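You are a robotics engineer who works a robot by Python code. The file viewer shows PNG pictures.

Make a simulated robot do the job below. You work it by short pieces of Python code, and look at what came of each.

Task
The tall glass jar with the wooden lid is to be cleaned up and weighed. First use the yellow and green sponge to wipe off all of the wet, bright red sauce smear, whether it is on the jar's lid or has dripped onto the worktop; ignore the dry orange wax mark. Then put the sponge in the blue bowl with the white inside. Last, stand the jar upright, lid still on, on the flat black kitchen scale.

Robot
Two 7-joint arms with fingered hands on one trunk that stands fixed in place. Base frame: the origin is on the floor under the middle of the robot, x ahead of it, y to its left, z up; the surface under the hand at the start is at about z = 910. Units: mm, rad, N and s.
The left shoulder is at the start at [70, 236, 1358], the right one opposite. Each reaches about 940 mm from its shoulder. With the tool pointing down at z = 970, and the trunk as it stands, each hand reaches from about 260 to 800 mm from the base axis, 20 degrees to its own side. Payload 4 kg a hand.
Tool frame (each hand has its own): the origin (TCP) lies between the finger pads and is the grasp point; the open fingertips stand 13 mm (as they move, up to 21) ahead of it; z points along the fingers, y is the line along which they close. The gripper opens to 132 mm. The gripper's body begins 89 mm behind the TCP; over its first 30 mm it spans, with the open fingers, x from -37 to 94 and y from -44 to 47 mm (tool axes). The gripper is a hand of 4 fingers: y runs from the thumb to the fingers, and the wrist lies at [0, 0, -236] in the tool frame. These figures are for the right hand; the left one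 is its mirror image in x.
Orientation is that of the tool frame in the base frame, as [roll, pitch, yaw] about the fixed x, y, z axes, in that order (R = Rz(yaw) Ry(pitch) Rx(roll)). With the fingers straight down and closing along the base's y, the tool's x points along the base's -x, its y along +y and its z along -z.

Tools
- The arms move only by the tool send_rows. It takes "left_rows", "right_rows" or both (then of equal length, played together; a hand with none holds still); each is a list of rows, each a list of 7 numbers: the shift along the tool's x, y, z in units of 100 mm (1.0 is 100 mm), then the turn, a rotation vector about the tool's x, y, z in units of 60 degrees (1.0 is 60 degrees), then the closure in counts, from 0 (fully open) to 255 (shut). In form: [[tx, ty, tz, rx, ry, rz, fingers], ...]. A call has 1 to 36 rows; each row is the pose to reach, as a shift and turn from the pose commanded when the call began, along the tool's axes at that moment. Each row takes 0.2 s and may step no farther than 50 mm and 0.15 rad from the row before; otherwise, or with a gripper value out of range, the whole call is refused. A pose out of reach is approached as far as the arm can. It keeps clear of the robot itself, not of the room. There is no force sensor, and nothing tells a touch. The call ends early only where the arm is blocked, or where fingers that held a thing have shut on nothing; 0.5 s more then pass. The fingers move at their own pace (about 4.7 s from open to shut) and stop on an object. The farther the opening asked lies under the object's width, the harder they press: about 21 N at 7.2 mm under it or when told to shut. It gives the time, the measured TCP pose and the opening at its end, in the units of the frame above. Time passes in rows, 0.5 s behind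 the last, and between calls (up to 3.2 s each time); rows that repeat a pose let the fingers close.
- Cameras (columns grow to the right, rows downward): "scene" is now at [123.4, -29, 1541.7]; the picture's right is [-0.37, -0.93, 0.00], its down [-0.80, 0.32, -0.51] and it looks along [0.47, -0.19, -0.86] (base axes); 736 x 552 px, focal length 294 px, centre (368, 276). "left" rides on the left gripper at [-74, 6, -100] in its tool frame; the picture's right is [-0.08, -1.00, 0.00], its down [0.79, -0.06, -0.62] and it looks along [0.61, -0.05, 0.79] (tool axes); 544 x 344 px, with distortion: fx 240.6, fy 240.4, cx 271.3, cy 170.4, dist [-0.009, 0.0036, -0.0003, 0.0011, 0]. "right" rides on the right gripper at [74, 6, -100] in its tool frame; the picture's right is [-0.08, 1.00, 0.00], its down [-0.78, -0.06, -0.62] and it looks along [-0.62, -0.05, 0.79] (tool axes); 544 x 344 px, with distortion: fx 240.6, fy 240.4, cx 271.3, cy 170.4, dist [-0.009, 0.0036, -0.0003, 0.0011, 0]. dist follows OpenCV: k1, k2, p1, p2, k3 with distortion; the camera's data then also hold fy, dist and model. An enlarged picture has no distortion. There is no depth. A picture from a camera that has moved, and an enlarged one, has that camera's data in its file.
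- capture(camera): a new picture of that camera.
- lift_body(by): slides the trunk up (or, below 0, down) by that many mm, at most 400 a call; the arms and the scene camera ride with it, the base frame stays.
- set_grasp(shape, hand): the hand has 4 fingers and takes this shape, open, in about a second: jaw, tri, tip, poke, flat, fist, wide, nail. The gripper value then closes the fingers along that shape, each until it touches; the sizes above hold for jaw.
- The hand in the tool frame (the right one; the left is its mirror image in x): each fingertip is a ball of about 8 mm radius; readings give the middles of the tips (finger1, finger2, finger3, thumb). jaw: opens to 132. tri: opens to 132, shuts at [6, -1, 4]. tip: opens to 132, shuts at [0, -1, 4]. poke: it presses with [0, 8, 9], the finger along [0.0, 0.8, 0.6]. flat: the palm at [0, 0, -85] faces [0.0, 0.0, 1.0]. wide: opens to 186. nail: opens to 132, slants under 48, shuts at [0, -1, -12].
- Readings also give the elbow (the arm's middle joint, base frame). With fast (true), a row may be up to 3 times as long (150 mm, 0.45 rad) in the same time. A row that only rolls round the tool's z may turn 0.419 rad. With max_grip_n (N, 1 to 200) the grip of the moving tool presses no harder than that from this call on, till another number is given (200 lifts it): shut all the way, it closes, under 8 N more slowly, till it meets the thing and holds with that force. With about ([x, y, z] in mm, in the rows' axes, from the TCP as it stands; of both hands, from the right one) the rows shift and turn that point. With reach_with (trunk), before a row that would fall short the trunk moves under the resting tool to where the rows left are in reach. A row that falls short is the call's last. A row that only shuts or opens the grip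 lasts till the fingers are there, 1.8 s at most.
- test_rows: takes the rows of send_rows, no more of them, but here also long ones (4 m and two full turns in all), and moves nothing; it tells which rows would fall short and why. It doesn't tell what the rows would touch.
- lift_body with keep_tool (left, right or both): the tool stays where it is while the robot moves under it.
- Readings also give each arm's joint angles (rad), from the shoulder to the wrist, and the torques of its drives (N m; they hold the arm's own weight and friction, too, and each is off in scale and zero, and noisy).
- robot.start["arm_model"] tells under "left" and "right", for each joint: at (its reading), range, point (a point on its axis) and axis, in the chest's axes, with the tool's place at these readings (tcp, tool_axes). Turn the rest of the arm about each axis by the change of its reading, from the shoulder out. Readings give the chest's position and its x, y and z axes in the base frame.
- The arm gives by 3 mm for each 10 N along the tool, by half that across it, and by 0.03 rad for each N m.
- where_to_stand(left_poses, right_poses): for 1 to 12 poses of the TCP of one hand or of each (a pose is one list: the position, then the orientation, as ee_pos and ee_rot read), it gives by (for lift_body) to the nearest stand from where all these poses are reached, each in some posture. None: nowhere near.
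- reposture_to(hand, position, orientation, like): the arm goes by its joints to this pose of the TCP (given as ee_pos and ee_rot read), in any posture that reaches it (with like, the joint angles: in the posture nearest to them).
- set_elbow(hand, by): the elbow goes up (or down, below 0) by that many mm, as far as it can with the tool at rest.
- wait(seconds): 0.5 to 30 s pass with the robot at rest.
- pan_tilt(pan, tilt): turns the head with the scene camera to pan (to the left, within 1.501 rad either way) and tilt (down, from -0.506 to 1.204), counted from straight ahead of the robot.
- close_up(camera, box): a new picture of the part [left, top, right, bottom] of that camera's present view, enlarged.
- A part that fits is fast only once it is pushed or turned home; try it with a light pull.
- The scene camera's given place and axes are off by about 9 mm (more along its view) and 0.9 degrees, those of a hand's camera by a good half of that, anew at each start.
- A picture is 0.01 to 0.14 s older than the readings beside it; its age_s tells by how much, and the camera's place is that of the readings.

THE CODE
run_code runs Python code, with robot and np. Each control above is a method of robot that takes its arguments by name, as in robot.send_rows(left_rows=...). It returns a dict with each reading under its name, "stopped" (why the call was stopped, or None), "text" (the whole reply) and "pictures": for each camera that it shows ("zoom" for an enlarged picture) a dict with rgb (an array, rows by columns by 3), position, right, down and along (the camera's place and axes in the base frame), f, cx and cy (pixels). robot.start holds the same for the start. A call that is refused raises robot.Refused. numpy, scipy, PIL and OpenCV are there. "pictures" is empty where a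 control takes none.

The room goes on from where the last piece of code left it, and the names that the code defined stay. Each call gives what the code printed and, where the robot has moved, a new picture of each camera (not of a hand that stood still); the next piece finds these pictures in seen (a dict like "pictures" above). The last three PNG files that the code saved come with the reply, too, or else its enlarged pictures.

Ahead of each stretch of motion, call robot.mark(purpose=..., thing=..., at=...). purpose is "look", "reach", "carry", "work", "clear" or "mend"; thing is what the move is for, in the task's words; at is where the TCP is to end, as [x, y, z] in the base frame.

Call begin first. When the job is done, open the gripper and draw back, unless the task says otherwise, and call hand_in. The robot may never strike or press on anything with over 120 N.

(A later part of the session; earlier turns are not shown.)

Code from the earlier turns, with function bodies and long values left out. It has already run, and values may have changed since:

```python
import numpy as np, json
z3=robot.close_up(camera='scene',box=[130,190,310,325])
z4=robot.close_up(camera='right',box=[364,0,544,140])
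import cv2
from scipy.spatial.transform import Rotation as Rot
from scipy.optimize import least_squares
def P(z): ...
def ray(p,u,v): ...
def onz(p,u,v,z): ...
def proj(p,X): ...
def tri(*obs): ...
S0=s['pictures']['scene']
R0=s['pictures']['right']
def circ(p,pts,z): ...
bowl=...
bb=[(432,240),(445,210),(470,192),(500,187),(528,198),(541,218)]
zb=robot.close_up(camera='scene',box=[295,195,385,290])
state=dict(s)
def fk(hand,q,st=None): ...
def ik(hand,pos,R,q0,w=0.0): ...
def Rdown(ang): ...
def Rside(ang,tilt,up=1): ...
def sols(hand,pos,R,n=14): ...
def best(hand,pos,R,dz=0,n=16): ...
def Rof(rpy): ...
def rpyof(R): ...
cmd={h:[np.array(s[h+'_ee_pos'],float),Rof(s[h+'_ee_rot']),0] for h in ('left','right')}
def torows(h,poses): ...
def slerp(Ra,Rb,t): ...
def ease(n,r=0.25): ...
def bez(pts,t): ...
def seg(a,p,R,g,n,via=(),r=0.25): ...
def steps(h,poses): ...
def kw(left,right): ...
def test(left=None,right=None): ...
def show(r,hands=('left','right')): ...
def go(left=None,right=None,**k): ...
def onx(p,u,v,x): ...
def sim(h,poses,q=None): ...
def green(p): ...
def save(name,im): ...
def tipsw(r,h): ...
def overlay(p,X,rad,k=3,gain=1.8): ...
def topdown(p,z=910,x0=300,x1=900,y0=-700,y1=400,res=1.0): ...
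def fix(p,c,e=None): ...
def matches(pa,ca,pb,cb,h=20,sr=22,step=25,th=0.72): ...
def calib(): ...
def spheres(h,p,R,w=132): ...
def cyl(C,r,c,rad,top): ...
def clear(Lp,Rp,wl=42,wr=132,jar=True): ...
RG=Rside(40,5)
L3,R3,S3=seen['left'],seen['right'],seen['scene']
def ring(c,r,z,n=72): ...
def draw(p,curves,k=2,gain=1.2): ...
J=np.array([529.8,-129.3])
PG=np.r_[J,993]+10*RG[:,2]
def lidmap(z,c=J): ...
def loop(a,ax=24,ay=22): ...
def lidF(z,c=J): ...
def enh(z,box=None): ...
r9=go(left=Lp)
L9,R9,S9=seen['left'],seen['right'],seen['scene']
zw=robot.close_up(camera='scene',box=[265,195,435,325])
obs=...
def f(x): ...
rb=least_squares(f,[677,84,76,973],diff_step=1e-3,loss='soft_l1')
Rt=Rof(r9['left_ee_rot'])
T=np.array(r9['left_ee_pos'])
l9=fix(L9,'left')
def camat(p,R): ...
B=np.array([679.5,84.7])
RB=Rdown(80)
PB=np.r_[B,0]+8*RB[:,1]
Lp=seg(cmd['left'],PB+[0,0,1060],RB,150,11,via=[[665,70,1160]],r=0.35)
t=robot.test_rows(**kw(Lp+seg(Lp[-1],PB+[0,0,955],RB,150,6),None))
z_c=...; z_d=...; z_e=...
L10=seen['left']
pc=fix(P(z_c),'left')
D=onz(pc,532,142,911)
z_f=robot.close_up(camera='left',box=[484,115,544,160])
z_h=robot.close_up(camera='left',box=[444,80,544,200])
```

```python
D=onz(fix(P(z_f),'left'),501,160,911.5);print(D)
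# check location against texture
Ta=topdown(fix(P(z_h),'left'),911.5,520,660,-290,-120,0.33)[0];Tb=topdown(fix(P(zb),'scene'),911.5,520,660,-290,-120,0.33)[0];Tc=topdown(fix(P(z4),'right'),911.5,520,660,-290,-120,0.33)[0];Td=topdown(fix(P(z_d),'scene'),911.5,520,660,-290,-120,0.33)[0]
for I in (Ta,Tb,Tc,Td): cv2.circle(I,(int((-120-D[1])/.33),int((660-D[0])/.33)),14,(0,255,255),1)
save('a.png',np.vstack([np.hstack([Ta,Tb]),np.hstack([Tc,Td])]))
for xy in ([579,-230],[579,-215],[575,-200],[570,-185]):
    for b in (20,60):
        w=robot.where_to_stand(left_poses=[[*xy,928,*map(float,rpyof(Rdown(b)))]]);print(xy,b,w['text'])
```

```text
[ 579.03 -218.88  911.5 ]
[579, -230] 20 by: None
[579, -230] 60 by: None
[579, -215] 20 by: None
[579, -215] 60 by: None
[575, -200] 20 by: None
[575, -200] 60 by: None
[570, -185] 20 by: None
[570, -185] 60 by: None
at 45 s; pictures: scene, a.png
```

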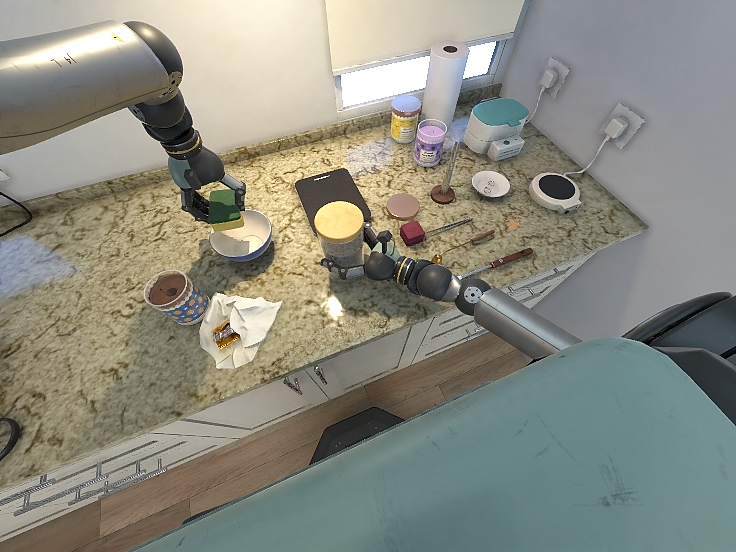

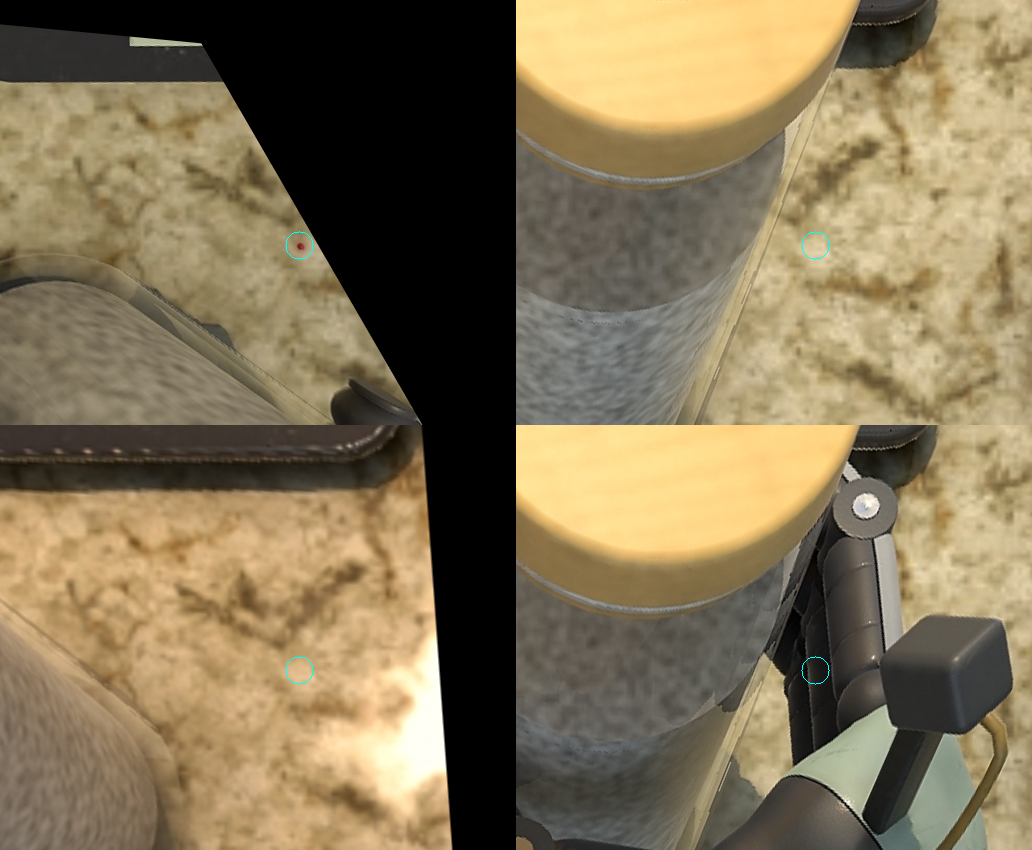

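```python
def Rlean(b,th):  # lean about tool y so that the +x end of the sponge is lowest
    return Rdown(b)@Rot.from_euler('y',-th,degrees=True).as_matrix()
print(Rlean(45,30))
E=np.array([46,-12,19.])
qn=np.array(state['left_joint angles'])
def reach(p,R,dz):
    out=[]
    for q0 in (qn,np.array([1.3,-.35,-1.8,.6,-.5,0.,-2.6]),np.array([1.5,-.35,-2.2,.7,-1.,.2,-2.6])):
        q,e=ik('left',np.array(p,float)-[0,0,dz],R,q0,w=0.3);out.append((round(e,1),q))
    return min(out,key=lambda o:o[0])
for dz in (0,-100,-200):
    print('dz',dz)
    for xy in ([560,-195],[545,-180],[530,-165]): print('  flat',xy,reach([*xy,929],Rdown(45),dz))
    for th in (10,20,30,40):
        for b in (35,50):
            R=Rlean(b,th);dirn=-Rdown(b)[:,0]
            p=D+dirn*15-R@E
            print('  ',th,b,p.round(),reach(p,R,dz))
```

```text
[[-0.61  0.71  0.35]
 [ 0.61  0.71 -0.35]
 [-0.5   0.   -0.87]]
dz 0
  flat [560, -195] (np.float64(26.5), array([ 1.36, -0.4 , -1.64,  0.61, -1.31, -0.13, -2.94]))
  flat [545, -180] (np.float64(15.2), array([ 1.37, -0.4 , -1.67,  0.63, -1.35, -0.1 , -2.9 ]))
  flat [530, -165] (np.float64(4.0), array([ 1.37, -0.4 , -1.68,  0.65, -1.39, -0.09, -2.88]))
   10 35 [ 622. -259.  938.] (np.float64(46.4), array([ 1.42, -0.4 , -1.86,  0.63, -0.96,  0.06, -3.  ]))
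   10 50 [ 630. -246.  938.] (np.float64(44.0), array([ 1.32, -0.4 , -1.55,  0.54, -1.07, -0.25, -3.  ]))
   20 35 [ 619. -254.  945.] (np.float64(14.7), array([ 1.42, -0.4 , -1.86,  0.63, -0.91,  0.05, -3.  ]))
   20 50 [ 626. -243.  945.] (np.float64(12.7), array([ 1.31, -0.4 , -1.55,  0.56, -1.02, -0.29, -3.  ]))
   30 35 [ 615. -249.  951.] (np.float64(0.0), array([ 1.59, -0.33, -2.21,  0.96, -0.55,  0.12, -2.6 ]))
   30 50 [ 621. -239.  951.] (np.float64(0.0), array([ 1.59, -0.36, -2.2 ,  0.97, -0.65, -0.  , -2.35]))
   40 35 [ 611. -243.  956.] (np.float64(0.0), array([ 1.58, -0.18, -2.19,  1.19, -0.37, -0.11, -2.63]))
   40 50 [ 616. -234.  956.] (np.float64(0.0), array([ 1.56, -0.21, -2.12,  1.21, -0.54, -0.31, -2.41]))
dz -100
  flat [560, -195] (np.float64(21.1), array([ 1.66, -0.4 , -1.85,  0.77, -1.32,  0.26, -2.72]))
  flat [545, -180] (np.float64(10.0), array([ 1.65, -0.4 , -1.82,  0.78, -1.38,  0.24, -2.73]))
  flat [530, -165] (np.float64(0.0), array([ 1.77, -0.4 , -2.03,  0.93, -1.23,  0.46, -2.55]))
   10 35 [ 622. -259.  938.] (np.float64(40.0), array([ 1.65, -0.4 , -1.89,  0.72, -1.04,  0.24, -2.87]))
   10 50 [ 630. -246.  938.] (np.float64(38.5), array([ 1.63, -0.4 , -1.85,  0.7 , -1.09,  0.17, -2.66]))
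   20 35 [ 619. -254.  945.] (np.float64(8.2), array([ 1.64, -0.4 , -1.85,  0.71, -1.03,  0.19, -2.89]))
   20 50 [ 626. -243.  945.] (np.float64(8.1), array([ 1.56, -0.4 , -1.64,  0.66, -1.16, -0.08, -2.79]))
   30 35 [ 615. -249.  951.] (np.float64(0.0), array([ 1.78, -0.27, -2.09,  1.1 , -0.66,  0.17, -2.55]))
   30 50 [ 621. -239.  951.] (np.float64(0.0), array([ 1.79, -0.3 , -2.07,  1.11, -0.77,  0.06, -2.29]))
   40 35 [ 611. -243.  956.] (np.float64(0.0), array([ 1.77, -0.12, -2.07,  1.33, -0.51, -0.07, -2.55]))
   40 50 [ 616. -234.  956.] (np.float64(0.0), array([ 1.79, -0.19, -2.07,  1.35, -0.64, -0.22, -2.25]))
dz -200
  flat [560, -195] (np.float64(21.2), array([ 1.96, -0.4 , -2.01,  0.9 , -1.21,  0.63, -2.56]))
  flat [545, -180] (np.float64(10.3), array([ 1.95, -0.4 , -1.97,  0.9 , -1.3 ,  0.6 , -2.6 ]))
  flat [530, -165] (np.float64(0.0), array([ 2.03, -0.4 , -2.07,  1.01, -1.2 ,  0.72, -2.49]))
   10 35 [ 622. -259.  938.] (np.float64(39.1), array([ 1.93, -0.4 , -2.05,  0.83, -0.94,  0.56, -2.65]))
   10 50 [ 630. -246.  938.] (np.float64(38.1), array([ 1.92, -0.4 , -2.03,  0.81, -1.  ,  0.51, -2.44]))
   20 35 [ 619. -254.  945.] (np.float64(7.7), array([ 1.92, -0.4 , -2.  ,  0.81, -0.95,  0.49, -2.67]))
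   20 50 [ 626. -243.  945.] (np.float64(8.6), array([ 1.88, -0.4 , -1.89,  0.79, -1.1 ,  0.32, -2.52]))
   30 35 [ 615. -249.  951.] (np.float64(0.0), array([ 1.95, -0.24, -1.98,  1.12, -0.77,  0.29, -2.53]))
   30 50 [ 621. -239.  951.] (np.float64(0.0), array([ 1.97, -0.27, -1.97,  1.13, -0.87,  0.18, -2.28]))
   40 35 [ 611. -243.  956.] (np.float64(0.0), array([ 1.93, -0.08, -1.95,  1.38, -0.64,  0.04, -2.5 ]))
   40 50 [ 616. -234.  956.] (np.float64(0.0), array([ 1.96, -0.14, -1.95,  1.39, -0.77, -0.1 , -2.21]))
at 45 s; pictures: none, as the robot has not moved
```

```python
D=np.array([579.,-217.5,911.5]);RL=Rlean(42,30);dirn=-Rdown(42)[:,0]
RG2=Rside(20,5);PA=np.array([405,-265,993+35.])+10*RG2[:,2]
Rp=seg(cmd['right'],PA,RG2,255,13,via=[PG+[0,0,55],PG+[-30,-30,38]],r=0.35)
hov=D-dirn*40-RL@E+[0,0,55]
Lp=seg(cmd['left'],hov,RL,150,16,via=[[680,-40,1110]],r=0.35)
Rp+=[Rp[-1]]*(len(Lp)-len(Rp))
for i,(a,b) in enumerate(zip(Lp,Rp)):
    A,ra=spheres('left',a[0],a[1],47);Bq,rb_=spheres('right',b[0],b[1],91);jc=b[0]-10*b[1][:,2]
    print(i,a[0].round(),jc.round(),round((np.linalg.norm(A[:,None]-Bq[None],axis=2)-ra[:,None]-rb_[None]).min()),round(cyl(A,ra,jc[:2],51,jc[2]+96)),round(cyl(A,ra,B,78,978)),round((A[:,2]-ra).min()))
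ex=[(D+dirn*k-RL@E+[0,0,-4],RL,150) for k in (-22,0,25)]
t=test(left=Lp+ex,right=Rp+[Rp[-1]]*3)
```

```text
0 [ 681.   90. 1061.] [ 530. -129.  995.] 187 160 58 1036
1 [ 681.   83. 1063.] [ 529. -129. 1001.] 181 154 60 1038
2 [ 680.   72. 1067.] [ 528. -130. 1009.] 172 145 62 1040
3 [ 679.   56. 1071.] [ 525. -133. 1019.] 161 135 65 1043
4 [ 676.   34. 1074.] [ 519. -139. 1027.] 152 126 67 1045
5 [ 671.    8. 1076.] [ 509. -150. 1031.] 145 117 67 1045
6 [ 664.  -19. 1075.] [ 495. -164. 1033.] 142 113 65 1043
7 [ 656.  -47. 1071.] [ 477. -184. 1032.] 144 113 68 1037
8 [ 645.  -76. 1065.] [ 455. -208. 1031.] 151 119 77 1029
9 [ 633. -105. 1055.] [ 435. -231. 1029.] 154 121 93 1018
10 [ 619. -134. 1043.] [ 419. -249. 1029.] 153 116 106 1005
11 [ 607. -158. 1032.] [ 409. -261. 1028.] 142 108 122 992
12 [ 596. -177. 1021.] [ 405. -265. 1028.] 129 94 137 981
13 [ 588. -191. 1013.] [ 405. -265. 1028.] 118 81 150 972
14 [ 583. -200. 1008.] [ 405. -265. 1028.] 110 73 156 967
15 [ 581. -202. 1006.] [ 405. -265. 1028.] 107 70 159 965
left 19 (np.float64(61.684682053164536), 0.08044823842807883)
right 19 (np.float64(32.805451213468636), 0.04109313374682653)
every row is in reach
left fingertips at the last pose, as now bent (base frame): [[661.0, -248.0, 953.0], [647.0, -233.0, 941.0], [634.0, -218.0, 930.0], [598.0, -276.0, 943.0]]
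right fingertips at the last pose, as now bent (base frame): [[440.0, -308.0, 1050.0], [437.0, -310.0, 1028.0], [436.0, -311.0, 1005.0], [399.0, -208.0, 1028.0]]
at 45 s; pictures: scene
```

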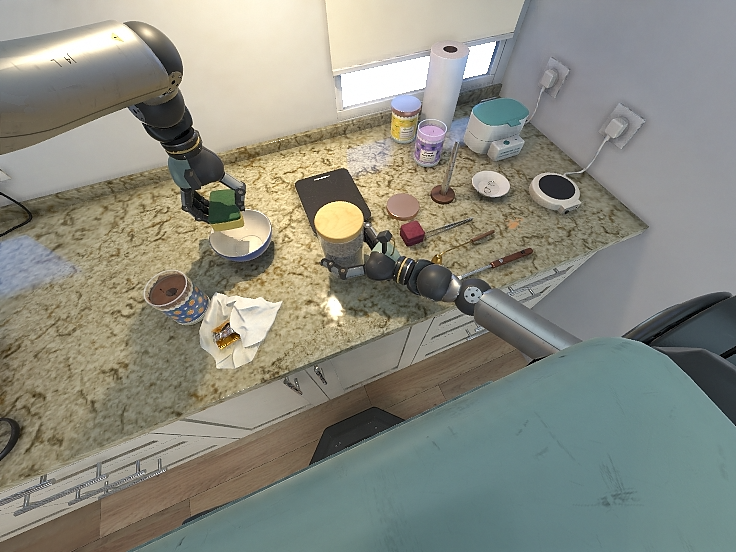

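```python
robot.mark(purpose='mend',thing='tall glass jar, lifted aside to reach the drip on the worktop',at=[float(v) for v in PA])
r11=go(right=seg(cmd['right'],PG+[0,0,28],RG,255,5,r=0.45))
z_i=robot.close_up(camera='scene',box=[300,195,430,292])
```

```text
t 46.1 stopped None chest [6.8, -0.5, 1357.8]
left [681.2, 92.0, 1060.2] err [ 0.31 -0.58  0.2 ] rot err deg [-0.07  0.13 -0.18] w 46.9
   tips [[-23.3, 29.3, 5.7], [0.3, 28.3, 5.5], [23.3, 28.9, 5.2], [0.2, -37.0, 3.3]]
   q [1.84, 0.01, -2.264, 0.887, -1.175, 0.635, -2.405] tau [25.41, 2.31, 4.04, -2.92, 0.03, -0.16, 0.01] elbow [408.3, 215.1, 1429.3]
right [536.6, -121.9, 1021.7] err [-0.83  1.    1.57] rot err deg [ 0.18  0.04 -0.15] w 90.8
   tips [[23.5, 53.2, 6.8], [0.3, 54.0, 5.8], [-22.5, 54.9, 4.6], [-0.5, -52.8, 4.3]]
   q [-0.229, 0.635, -0.267, 2.037, -0.246, 0.019, 2.08] tau [12.9, 3.68, 5.56, 15.16, 3.57, 2.5, 0.0] elbow [35.8, -435.1, 1072.9]
at 46 s; pictures: scene, right, 079_zoom.png
```

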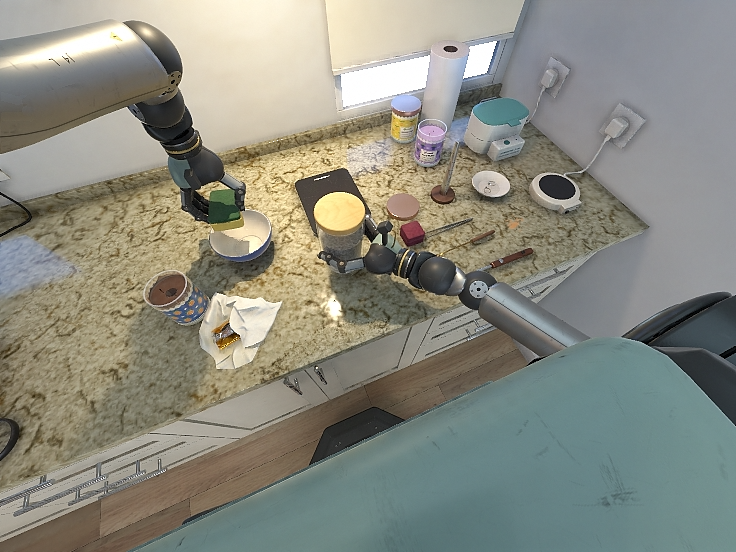

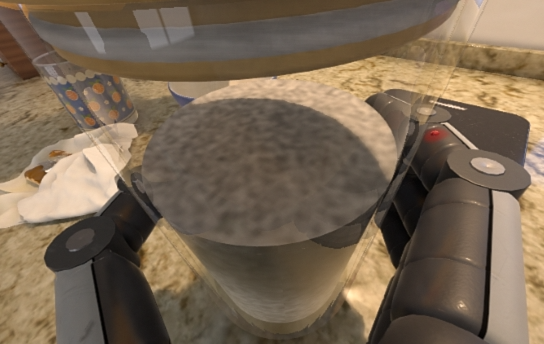

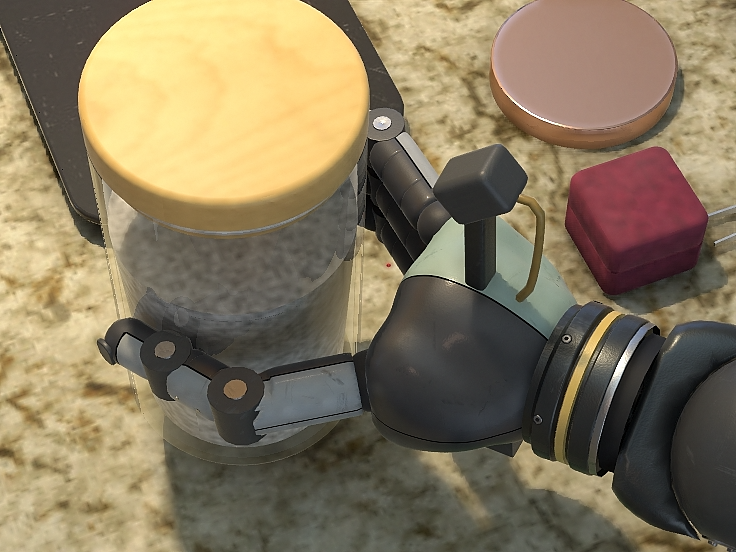

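```python
R11=seen['right']
z_j=robot.close_up(camera='scene',box=[280,185,410,290])
c_r=robot.capture(camera='right')
pj=fix(P(z_j),'scene')
save('a.png',draw(pj,[ring(J,50,1089+28),ring(J,50,911+28)],k=1,gain=1))
save('b.png',np.vstack([cv2.resize(R9['rgb'],None,fx=1.6,fy=1.6),cv2.resize(c_r['pictures']['right']['rgb'],None,fx=1.6,fy=1.6)]))
print(onz(fix(P(z_i),'scene'),389,266,911.5), c_r['text'])
```

```text
[ 578.71 -215.77  911.5 ] taken
at 46 s; pictures: a.png, b.png
```

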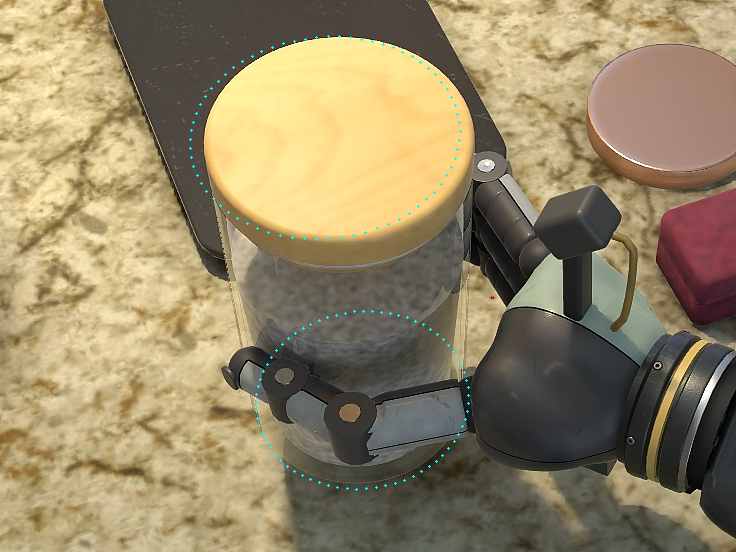

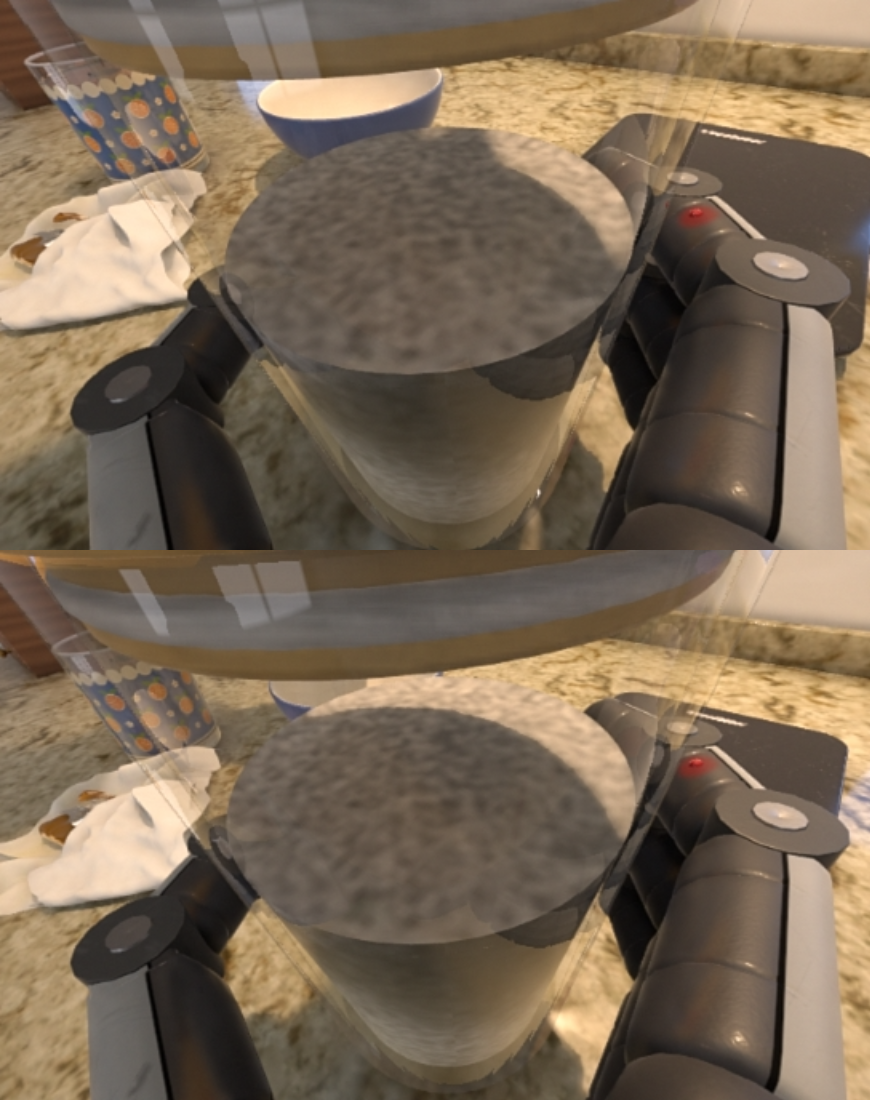

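```python
print(np.abs(R11['rgb'].astype(int)-c_r['pictures']['right']['rgb']).mean())
D=np.array([578.8,-216.5,911.5])
PA=np.array([410,-262,993+35.])+10*RG2[:,2]
Rp=seg(cmd['right'],PA,RG2,255,12,r=0.4)
hov=D+[-12,70,58]-RL@E
Lp=seg(cmd['left'],hov,RL,150,15,via=[[680,-50,1095]],r=0.35)
Rp+=[Rp[-1]]*(len(Lp)-len(Rp))
mn=[]
for i,(a,b) in enumerate(zip(Lp,Rp)):
    A,ra=spheres('left',a[0],a[1],47);Bq,rb_=spheres('right',b[0],b[1],91);jc=b[0]-10*b[1][:,2]
    mn.append([(np.linalg.norm(A[:,None]-Bq[None],axis=2)-ra[:,None]-rb_[None]).min(),cyl(A,ra,jc[:2],51,jc[2]+96),cyl(A,ra,B,78,978)])
print(np.min(mn,0),steps('left',Lp),steps('right',Rp))
t=robot.test_rows(**kw(Lp,Rp));print(t['text'])
if 'every row is in reach' in t['text'] and np.min(mn)>35:
    robot.mark(purpose='mend',thing='red sauce dripped onto the worktop',at=[float(v) for v in D-RL@E])
    r12=go(left=Lp,right=Rp)
    z_k=robot.close_up(camera='scene',box=[315,205,425,288])
    z_l=robot.close_up(camera='scene',box=[350,220,490,325])
```

```text
3.403013494642043
[122.14  95.59  57.48] (np.float64(29.367832068501887), 0.0859422644670696) (np.float64(24.972262548206192), 0.048425320286547884)
every row is in reach
left fingertips at the last pose, as now bent (base frame): [[632.0, -158.0, 1015.0], [619.0, -143.0, 1003.0], [605.0, -128.0, 992.0], [569.0, -187.0, 1005.0]]
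right fingertips at the last pose, as now bent (base frame): [[445.0, -305.0, 1050.0], [442.0, -307.0, 1028.0], [441.0, -308.0, 1005.0], [405.0, -206.0, 1028.0]]
t 49.5 stopped None chest [3.8, -3.3, 1357.0]
left [596.4, -161.7, 1007.6] err [ 0.38 -0.68 -1.35] rot err deg [ 0.01  0.04 -0.18] w 46.9
   tips [[-23.3, 29.3, 5.7], [0.3, 28.3, 5.5], [23.3, 28.9, 5.2], [0.2, -37.0, 3.3]]
   q [1.763, -0.028, -2.089, 1.456, -0.66, -0.084, -2.45] tau [21.49, 2.02, 7.41, -1.33, 1.0, -0.36, -0.04] elbow [412.8, 198.3, 1406.5]
right [420.7, -258.7, 1026.9] err [ 1.34 -0.11 -0.23] rot err deg [ 0.18  0.15 -0.09] w 90.7
   tips [[23.5, 53.2, 6.8], [0.3, 54.0, 5.8], [-22.5, 54.9, 4.6], [-0.5, -52.8, 4.3]]
   q [-0.901, 0.646, 0.054, 2.293, 0.105, 0.127, 2.028] tau [2.48, 4.13, 4.54, 14.96, 3.25, 2.59, -0.08] elbow [-127.7, -444.8, 1162.8]
at 49 s; pictures: scene, right, left, 085_zoom.png, 086_zoom.png
```

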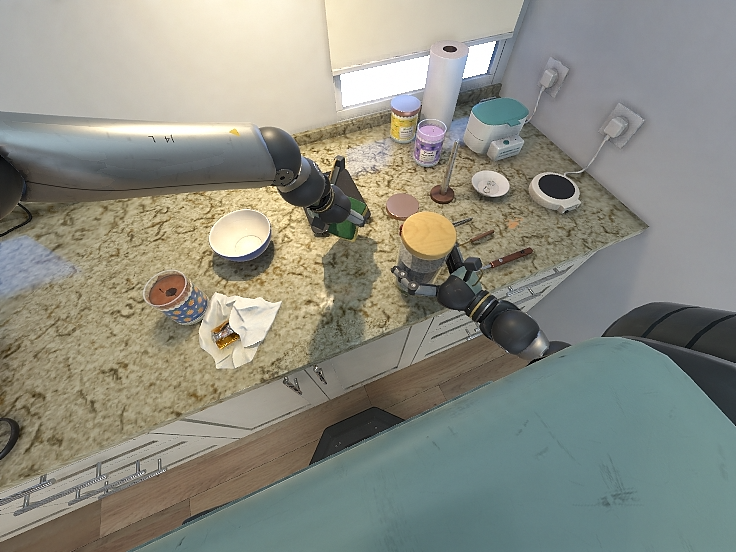

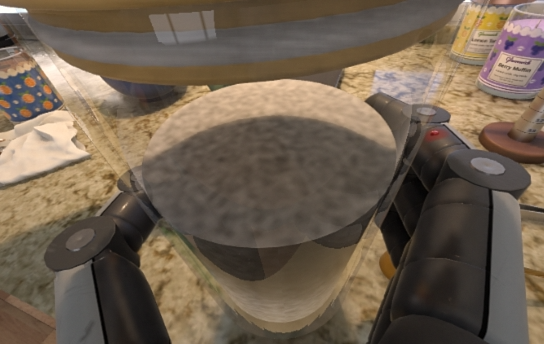

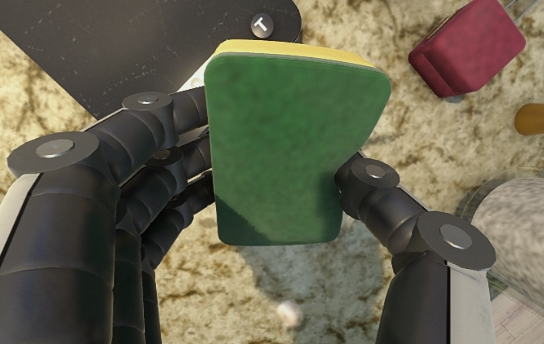

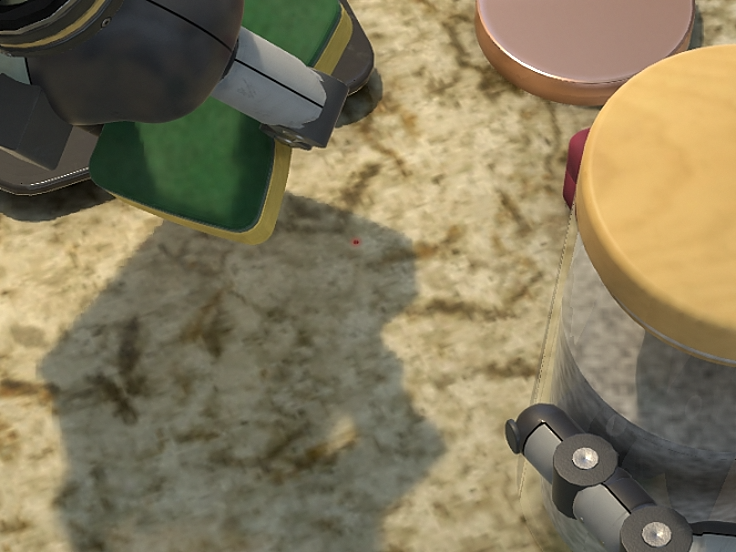

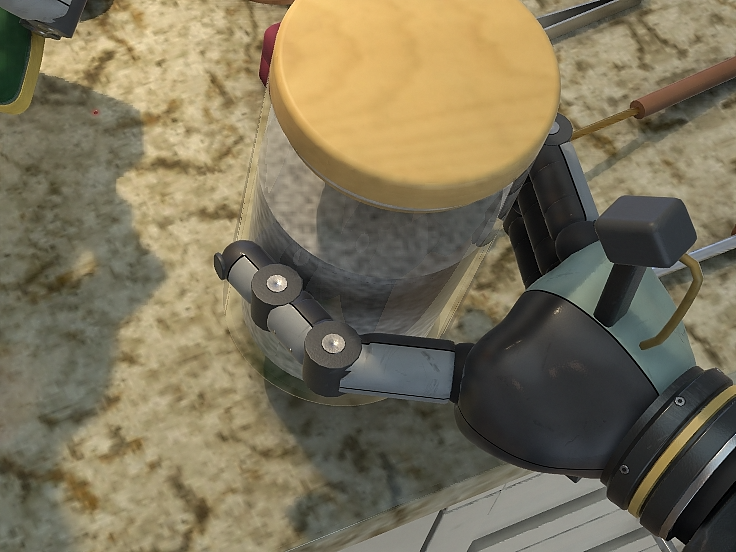

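```python
L12,R12=seen['left'],seen['right']
def reds(p,c,z=911.5,th=0.62):
    F=cv2.GaussianBlur(p['rgb'].astype(np.float32),(0,0),0.8)
    m=((F[...,1]<th*F[...,0])&(F[...,2]>0.72*F[...,1])&(F[...,0]>70)).astype(np.uint8)
    n,lab,st,cen=cv2.connectedComponentsWithStats(cv2.dilate(m,np.ones((5,5))))
    return [(onz(fix(p,c),*(cen[i]+.5),z)[:2].round().tolist(),int(st[i,4])) for i in range(1,n)]
def scan():
    for u in range(250,500,110):
        for v in range(165,340,82):
            z=robot.close_up(camera='scene',box=[u,v,u+122,v+92]);print((u,v),reds(P(z),'scene'))
scan()
for box in ([360,0,544,120],[360,90,544,210],[130,230,320,344],[260,230,440,344]):
    z=robot.close_up(camera='left',box=box);print(box,reds(P(z),'left'))
for z in (z_i,z_j,zw): print(reds(P(z),'scene'))
Rt=Rof(r12['left_ee_rot']);T=np.array(r12['left_ee_pos']);l12=fix(L12,'left');pk=fix(P(z_k),'scene')
for a,b in [((92,176),(222,243)),((252,230),(338,240))]:
    X,e=tri((pk,*a),(l12,*b));print((X-T)@Rt,e)
def ontool(p,u,v,zt):
    o,d=ray(p,u,v);o=(o-T)@Rt;d=d@Rt;return o+d*(zt-o[2])/d[2]
for zt in (-11,-13,-15):
    X=np.array([ontool(l12,u+.5,v+.5,zt) for u,v in green(l12)]);print(zt,X.min(0),X.max(0),X[X[:,0]>38].min(0),X[X[:,0]>38].max(0))
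print(ontool(pk,266,243,17))
save('a.png',P(z_k)['rgb'])
```

```text
(250, 165) [([579.0, -216.0], 61)]
(250, 247) []
(250, 329) []
(360, 165) [([582.0, -315.0], 1107), ([579.0, -216.0], 56)]
(360, 247) []
(360, 329) []
(470, 165) []
(470, 247) [([394.0, -503.0], 72), ([389.0, -481.0], 420)]
(470, 329) []
[360, 0, 544, 120] [([534.0, -355.0], 53621)]
[360, 90, 544, 210] [([517.0, -316.0], 394), ([503.0, -332.0], 191)]
[130, 230, 320, 344] []
[260, 230, 440, 344] []
[([566.0, -338.0], 12769), ([535.0, -359.0], 75), ([534.0, -348.0], 25), ([579.0, -216.0], 54)]
[([568.0, -328.0], 7445), ([579.0, -216.0], 54), ([534.0, -317.0], 63)]
[([566.0, -338.0], 7239), ([534.0, -357.0], 25), ([534.0, -331.0], 46)]
[ 43.26  18.33 -18.45] [np.float64(0.2), np.float64(0.2)]
[ 39.97 -44.48 -15.53] [np.float64(0.7), np.float64(0.7)]
-11 [-50.95 -46.4  -11.  ] [ 55.81  22.26 -11.  ] [ 38.02 -46.4  -11.  ] [ 55.81  21.26 -11.  ]
-13 [-51.38 -45.31 -13.  ] [ 52.88  21.75 -13.  ] [ 38.07 -45.31 -13.  ] [ 52.88  20.77 -13.  ]
-15 [-51.82 -44.22 -15.  ] [ 49.94  21.24 -15.  ] [ 38.05 -43.56 -15.  ] [ 49.94  20.28 -15.  ]
[ 41.02 -39.74  17.  ]
at 49 s; pictures: a.png
```

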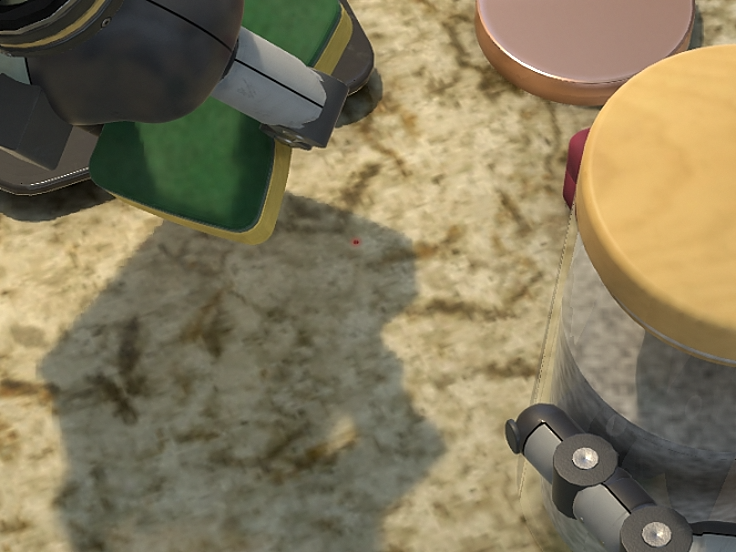

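```python
E=np.array([46,-11,15.5]);D=np.array([579,-216,911.5])
def edge(k,dz=-4): return (D+dirn*k-RL@E+[0,0,dz],RL,150)
Lp=seg(cmd['left'],edge(-18)[0],RL,150,7,via=[edge(-18,25)[0]],r=0.45)
for k in (16,-14,18):
    Lp+=seg(Lp[-1],edge(k)[0],RL,150,5,r=0.35)
t=robot.test_rows(**kw(Lp,None));print(t['text'],steps('left',Lp))
print(min(cyl(*spheres('left',a[0],a[1],47),np.array([410,-262]),54,1125) for a in Lp))
if 'every row is in reach' in t['text']:
    robot.mark(purpose='work',thing='red sauce dripped onto the worktop',at=[float(v) for v in Lp[-1][0]])
    r13=go(left=Lp)
    z_m=robot.close_up(camera='scene',box=[315,195,425,278])
    print(proj(fix(P(z_m),'scene'),D),reds(P(z_m),'scene'),proj(fix(r13['pictures']['left'],'left'),D) if 'left' in r13['pictures'] else '')
    z_n=robot.close_up(camera='left',box=[180,200,400,344])
```

```text
every row is in reach
left fingertips at the last pose, as now bent (base frame): [[657.0, -243.0, 950.0], [643.0, -228.0, 938.0], [630.0, -213.0, 927.0], [593.0, -271.0, 940.0]] (np.float64(22.607916979627984), 5.5005301905782185e-17)
66.79605228642748
t 54.2 stopped None chest [3.5, -3.8, 1357.0]
left [619.8, -246.4, 943.6] err [-0.89 -0.54 -0.32] rot err deg [ 0.09  0.12 -0.18] w 47.0
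   tips [[-23.3, 29.3, 5.7], [0.3, 28.3, 5.5], [23.3, 28.9, 5.2], [0.2, -37.0, 3.3]]
   q [1.562, -0.33, -2.168, 0.956, -0.616, 0.033, -2.529] tau [20.87, 0.43, 5.17, -1.87, 0.95, -0.46, -0.01] elbow [390.2, 99.3, 1338.0]
right [420.7, -258.6, 1026.9] err [ 1.34 -0.01 -0.23] rot err deg [ 0.18  0.15 -0.09] w 90.7
   tips [[23.5, 53.2, 6.8], [0.3, 54.0, 5.8], [-22.5, 54.9, 4.6], [-0.5, -52.8, 4.3]]
   q [-0.901, 0.644, 0.054, 2.293, 0.103, 0.126, 2.026] tau [2.45, 3.68, 4.6, 14.66, 3.19, 2.64, 0.0] elbow [-127.7, -444.8, 1162.8]
[[356.  308.9]] [([584.0, -316.0], 1048)]
at 54 s; pictures: scene, left, 103_zoom.png, 104_zoom.png
```

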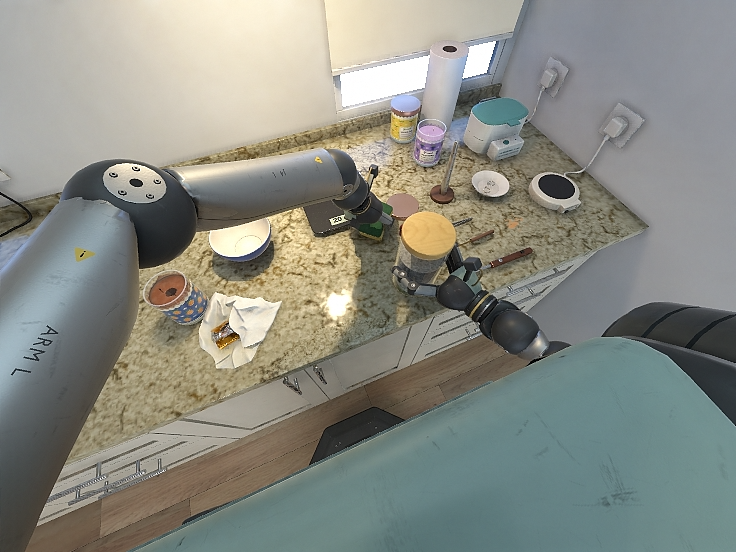

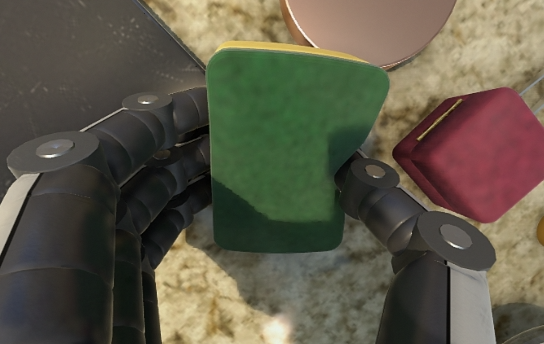

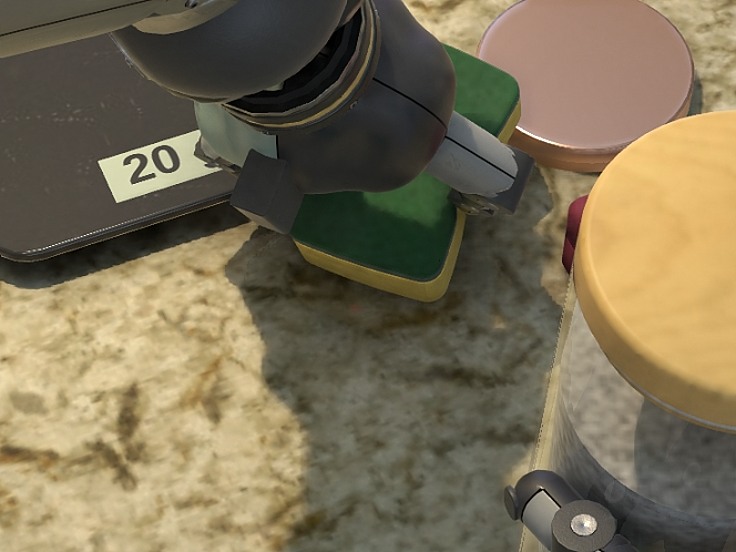

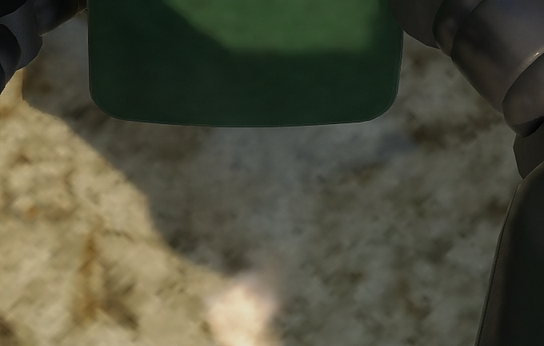

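```python
robot.mark(purpose='carry',thing='yellow and green sponge',at=[float(v) for v in PB+[0,0,958]])
Lp=seg(cmd['left'],[618,-130,1030],slerp(RL,RB,0.3),150,9,via=[cmd['left'][0]+[-15,12,65]],r=0.4)
r14=go(left=Lp)
z_o=robot.close_up(camera='scene',box=[315,195,425,278])
print(reds(P(z_o),'scene',th=0.72))
z_p=robot.close_up(camera='left',box=[344,0,544,170])
print(proj(fix(P(z_p),'left'),[D,D+dirn*22]))
```

```text
t 56.2 stopped None chest [4.0, -3.1, 1357.0]
left [617.1, -131.1, 1026.7] err [-0.9 -1.1 -3.3] rot err deg [-0.17 -0.23 -0.38] w 47.0
   tips [[-23.3, 29.3, 5.7], [0.3, 28.3, 5.5], [23.3, 28.9, 5.2], [0.2, -37.0, 3.3]]
   q [1.785, -0.052, -2.035, 1.316, -0.859, 0.086, -2.332] tau [22.77, 1.92, 7.06, -1.72, 0.58, -0.27, -0.04] elbow [408.6, 186.1, 1416.9]
right [420.8, -258.7, 1026.9] err [ 1.44 -0.11 -0.23] rot err deg [ 0.18  0.09 -0.09] w 90.7
   tips [[23.5, 53.2, 6.8], [0.3, 54.0, 5.8], [-22.5, 54.9, 4.6], [-0.5, -52.8, 4.3]]
   q [-0.901, 0.646, 0.056, 2.293, 0.103, 0.127, 2.028] tau [1.44, 3.62, 4.37, 15.06, 3.26, 2.58, -0.12] elbow [-127.7, -444.8, 1162.8]
[([616.0, -340.0], 423), ([581.0, -314.0], 1467)]
[[154.03 229.81]
 [171.21 182.31]]
at 56 s; pictures: scene, left, 107_zoom.png, 108_zoom.png
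```

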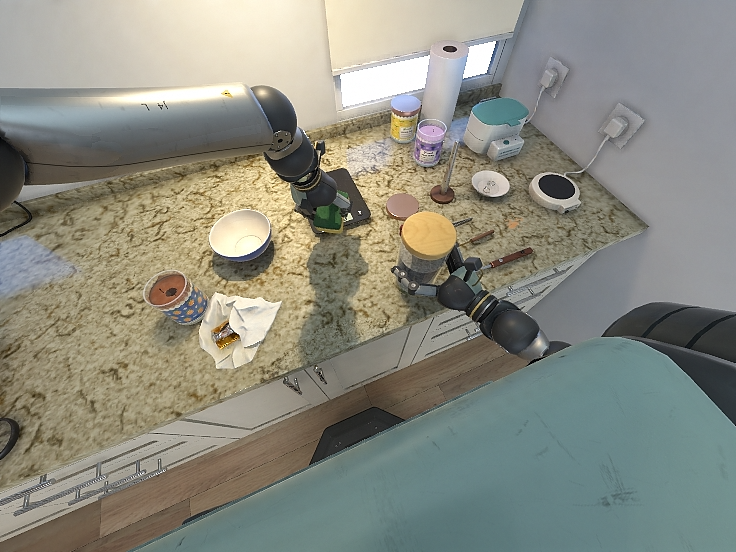

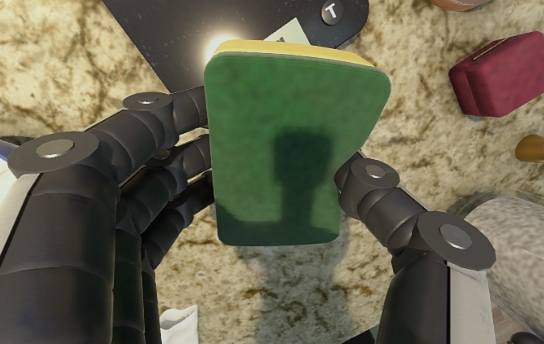

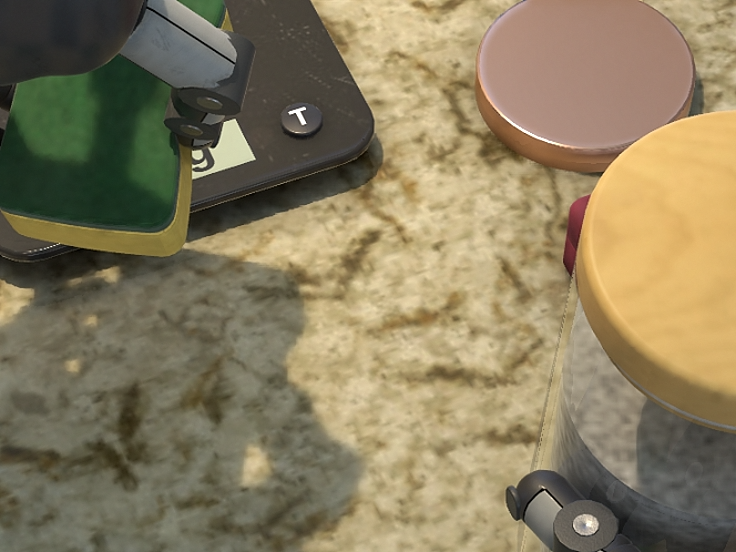

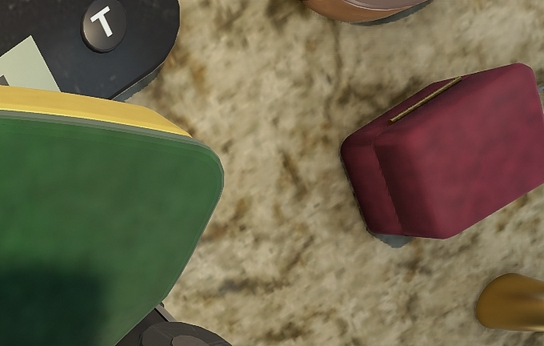

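```python
Ts=[topdown(fix(P(z),'scene'),911.5,530,640,-275,-165,0.3)[0] for z in (zb,z_k,z_o)]
def am(I):
    lab=cv2.cvtColor(cv2.GaussianBlur(I.astype(np.float32)/255,(0,0),2),cv2.COLOR_RGB2Lab)
    return cv2.applyColorMap(np.clip((lab[...,1]-0.25*lab[...,2]+10)/14*255,0,255).astype(np.uint8),cv2.COLORMAP_JET)[...,::-1]
save('a.png',np.vstack([np.hstack(Ts),np.hstack([am(I) for I in Ts])]))
def bluepts(p,box):
    F=p['rgb'].astype(int);m=(F[...,2]>F[...,0]+12);v,u=np.nonzero(m);k=(u>box[0])&(u<box[2])&(v>box[1])&(v<box[3]);return np.c_[u[k],v[k]]+.5
bp=bluepts(L10,[170,0,395,85]);print(len(bp))
for z in (974,978,982): print(z,circ(fix(L10,'left'),bp,z),circ(fix(P(z3),'scene'),bowl,z))
save('b.png',draw(fix(R9,'right'),[ring(B,77,977,150),ring(B,68,950,150),ring(B,59,938,150)],k=4)[60:460,560:1200])
save('c.png',draw(fix(P(z_e),'scene'),[ring(B,76,977,100),ring(B,68,950,100),ring(B,59,938,100)],k=1,gain=1))
```

```text
329
974 (array([676.54,  81.04,  76.79]), np.float64(0.8420355649442826)) (array([684.38,  84.34,  76.  ]), np.float64(1.1199392290673273))
978 (array([678.12,  81.03,  75.1 ]), np.float64(0.8234383968805048)) (array([680.53,  83.5 ,  75.47]), np.float64(1.1121412694696886))
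982 (array([679.7 ,  81.03,  73.4 ]), np.float64(0.8048412291561391)) (array([676.69,  82.66,  74.94]), np.float64(1.1043433038229296))
at 56 s; pictures: a.png, b.png, c.png
```

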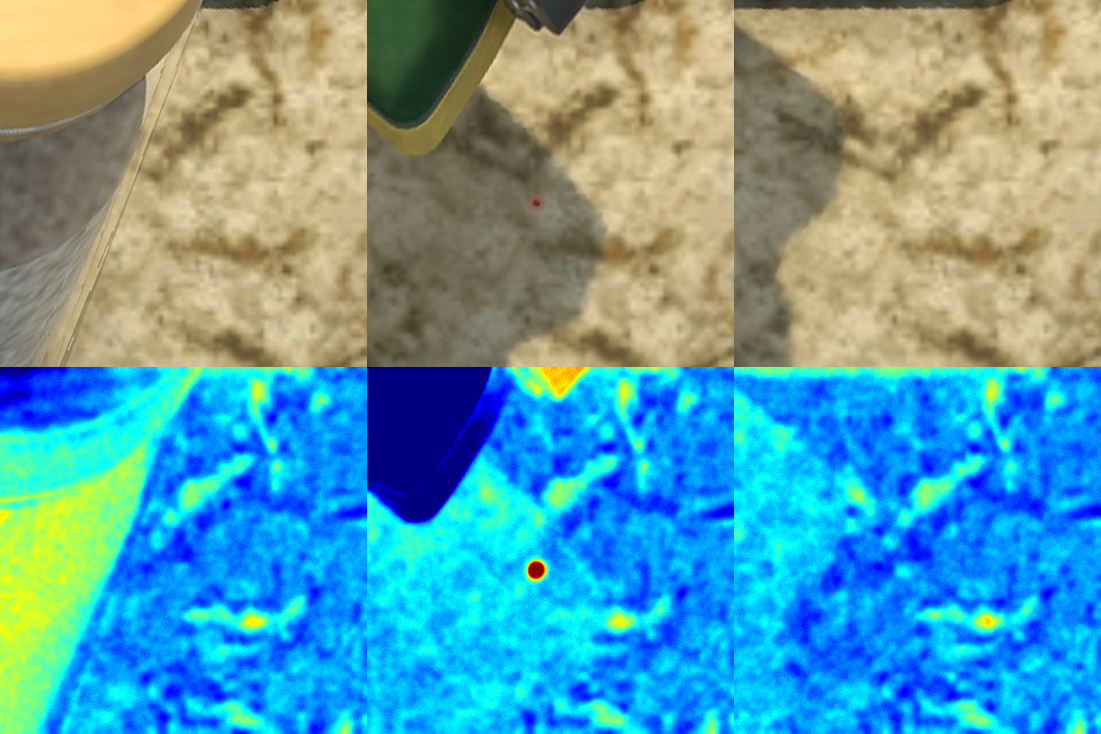

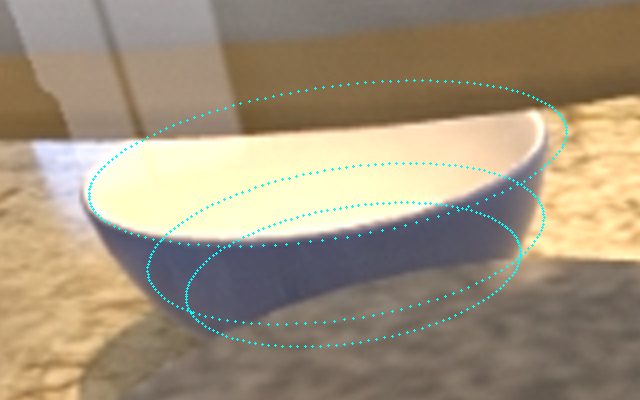

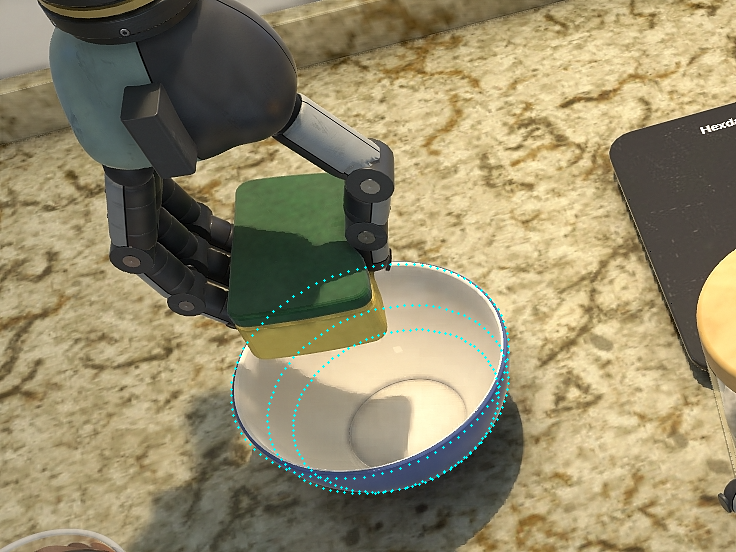

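```python
B=np.array([679.,82.]);PB=np.r_[B,964]
Lp=[]
a=cmd['left']
for t_ in ease(16,0.35):
    Lp.append((bez([a[0],[655,0,1060],[679,88,1090],[679,82,1030],PB],t_),slerp(a[1],RB,min(1,t_/0.7)),150))
for p in Lp: print(p[0].round(),round(cyl(*spheres('left',p[0],p[1],47),B,77,978)))
t=robot.test_rows(**kw(Lp,None));print(t['text'],steps('left',Lp))
if 'every row is in reach' in t['text']:
    robot.mark(purpose='carry',thing='yellow and green sponge',at=[float(v) for v in PB])
    r15=go(left=Lp+[(PB,RB,104)])
    z_q=robot.close_up(camera='scene',box=[175,180,305,278])
```

```text
[ 619. -126. 1031.] 91
[ 623. -112. 1034.] 83
[ 629.  -92. 1039.] 73
[ 637.  -64. 1046.] 58
[ 646.  -32. 1053.] 46
[ 655.    2. 1058.] 48
[ 663.   29. 1059.] 51
[ 669.   51. 1056.] 49
[ 674.   66. 1047.] 42
[ 677.   75. 1034.] 31
[ 678.   80. 1016.] 13
[679.  82. 999.] -4
[679.  82. 984.] -18
[679.  82. 973.] -18
[679.  82. 966.] -18
[679.  82. 964.] -18
every row is in reach
left fingertips at the last pose, as now bent (base frame): [[706.0, 107.0, 957.0], [683.0, 111.0, 957.0], [661.0, 115.0, 957.0], [672.0, 46.0, 959.0]] (np.float64(35.32453873679869), 0.0804482384280789)
t 61.1 stopped None chest [4.5, -2.1, 1357.9]
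left [678.7, 82.8, 962.6] err [-0.3  0.8 -1.4] rot err deg [ 0.03 -0.01 -0.06] w 78.4
   tips [[-22.8, 46.8, 5.8], [-0.3, 47.1, 5.1], [22.9, 48.4, 4.4], [-0.2, -49.8, 3.1]]
   q [1.649, -0.031, -2.276, 0.78, -1.08, 0.539, -2.396] tau [25.48, 1.23, 3.55, -2.83, -0.1, -0.07, 0.0] elbow [414.9, 199.7, 1363.8]
right [420.8, -258.7, 1026.9] err [ 1.44 -0.11 -0.23] rot err deg [ 0.18  0.15 -0.04] w 90.7
   tips [[23.5, 53.2, 6.8], [0.3, 54.0, 5.8], [-22.5, 54.9, 4.6], [-0.5, -52.8, 4.3]]
   q [-0.902, 0.646, 0.056, 2.293, 0.105, 0.129, 2.028] tau [1.59, 3.72, 4.8, 15.04, 3.32, 2.64, -0.06] elbow [-127.2, -445.8, 1159.6]
at 61 s; pictures: scene, left, 112_zoom.png
```

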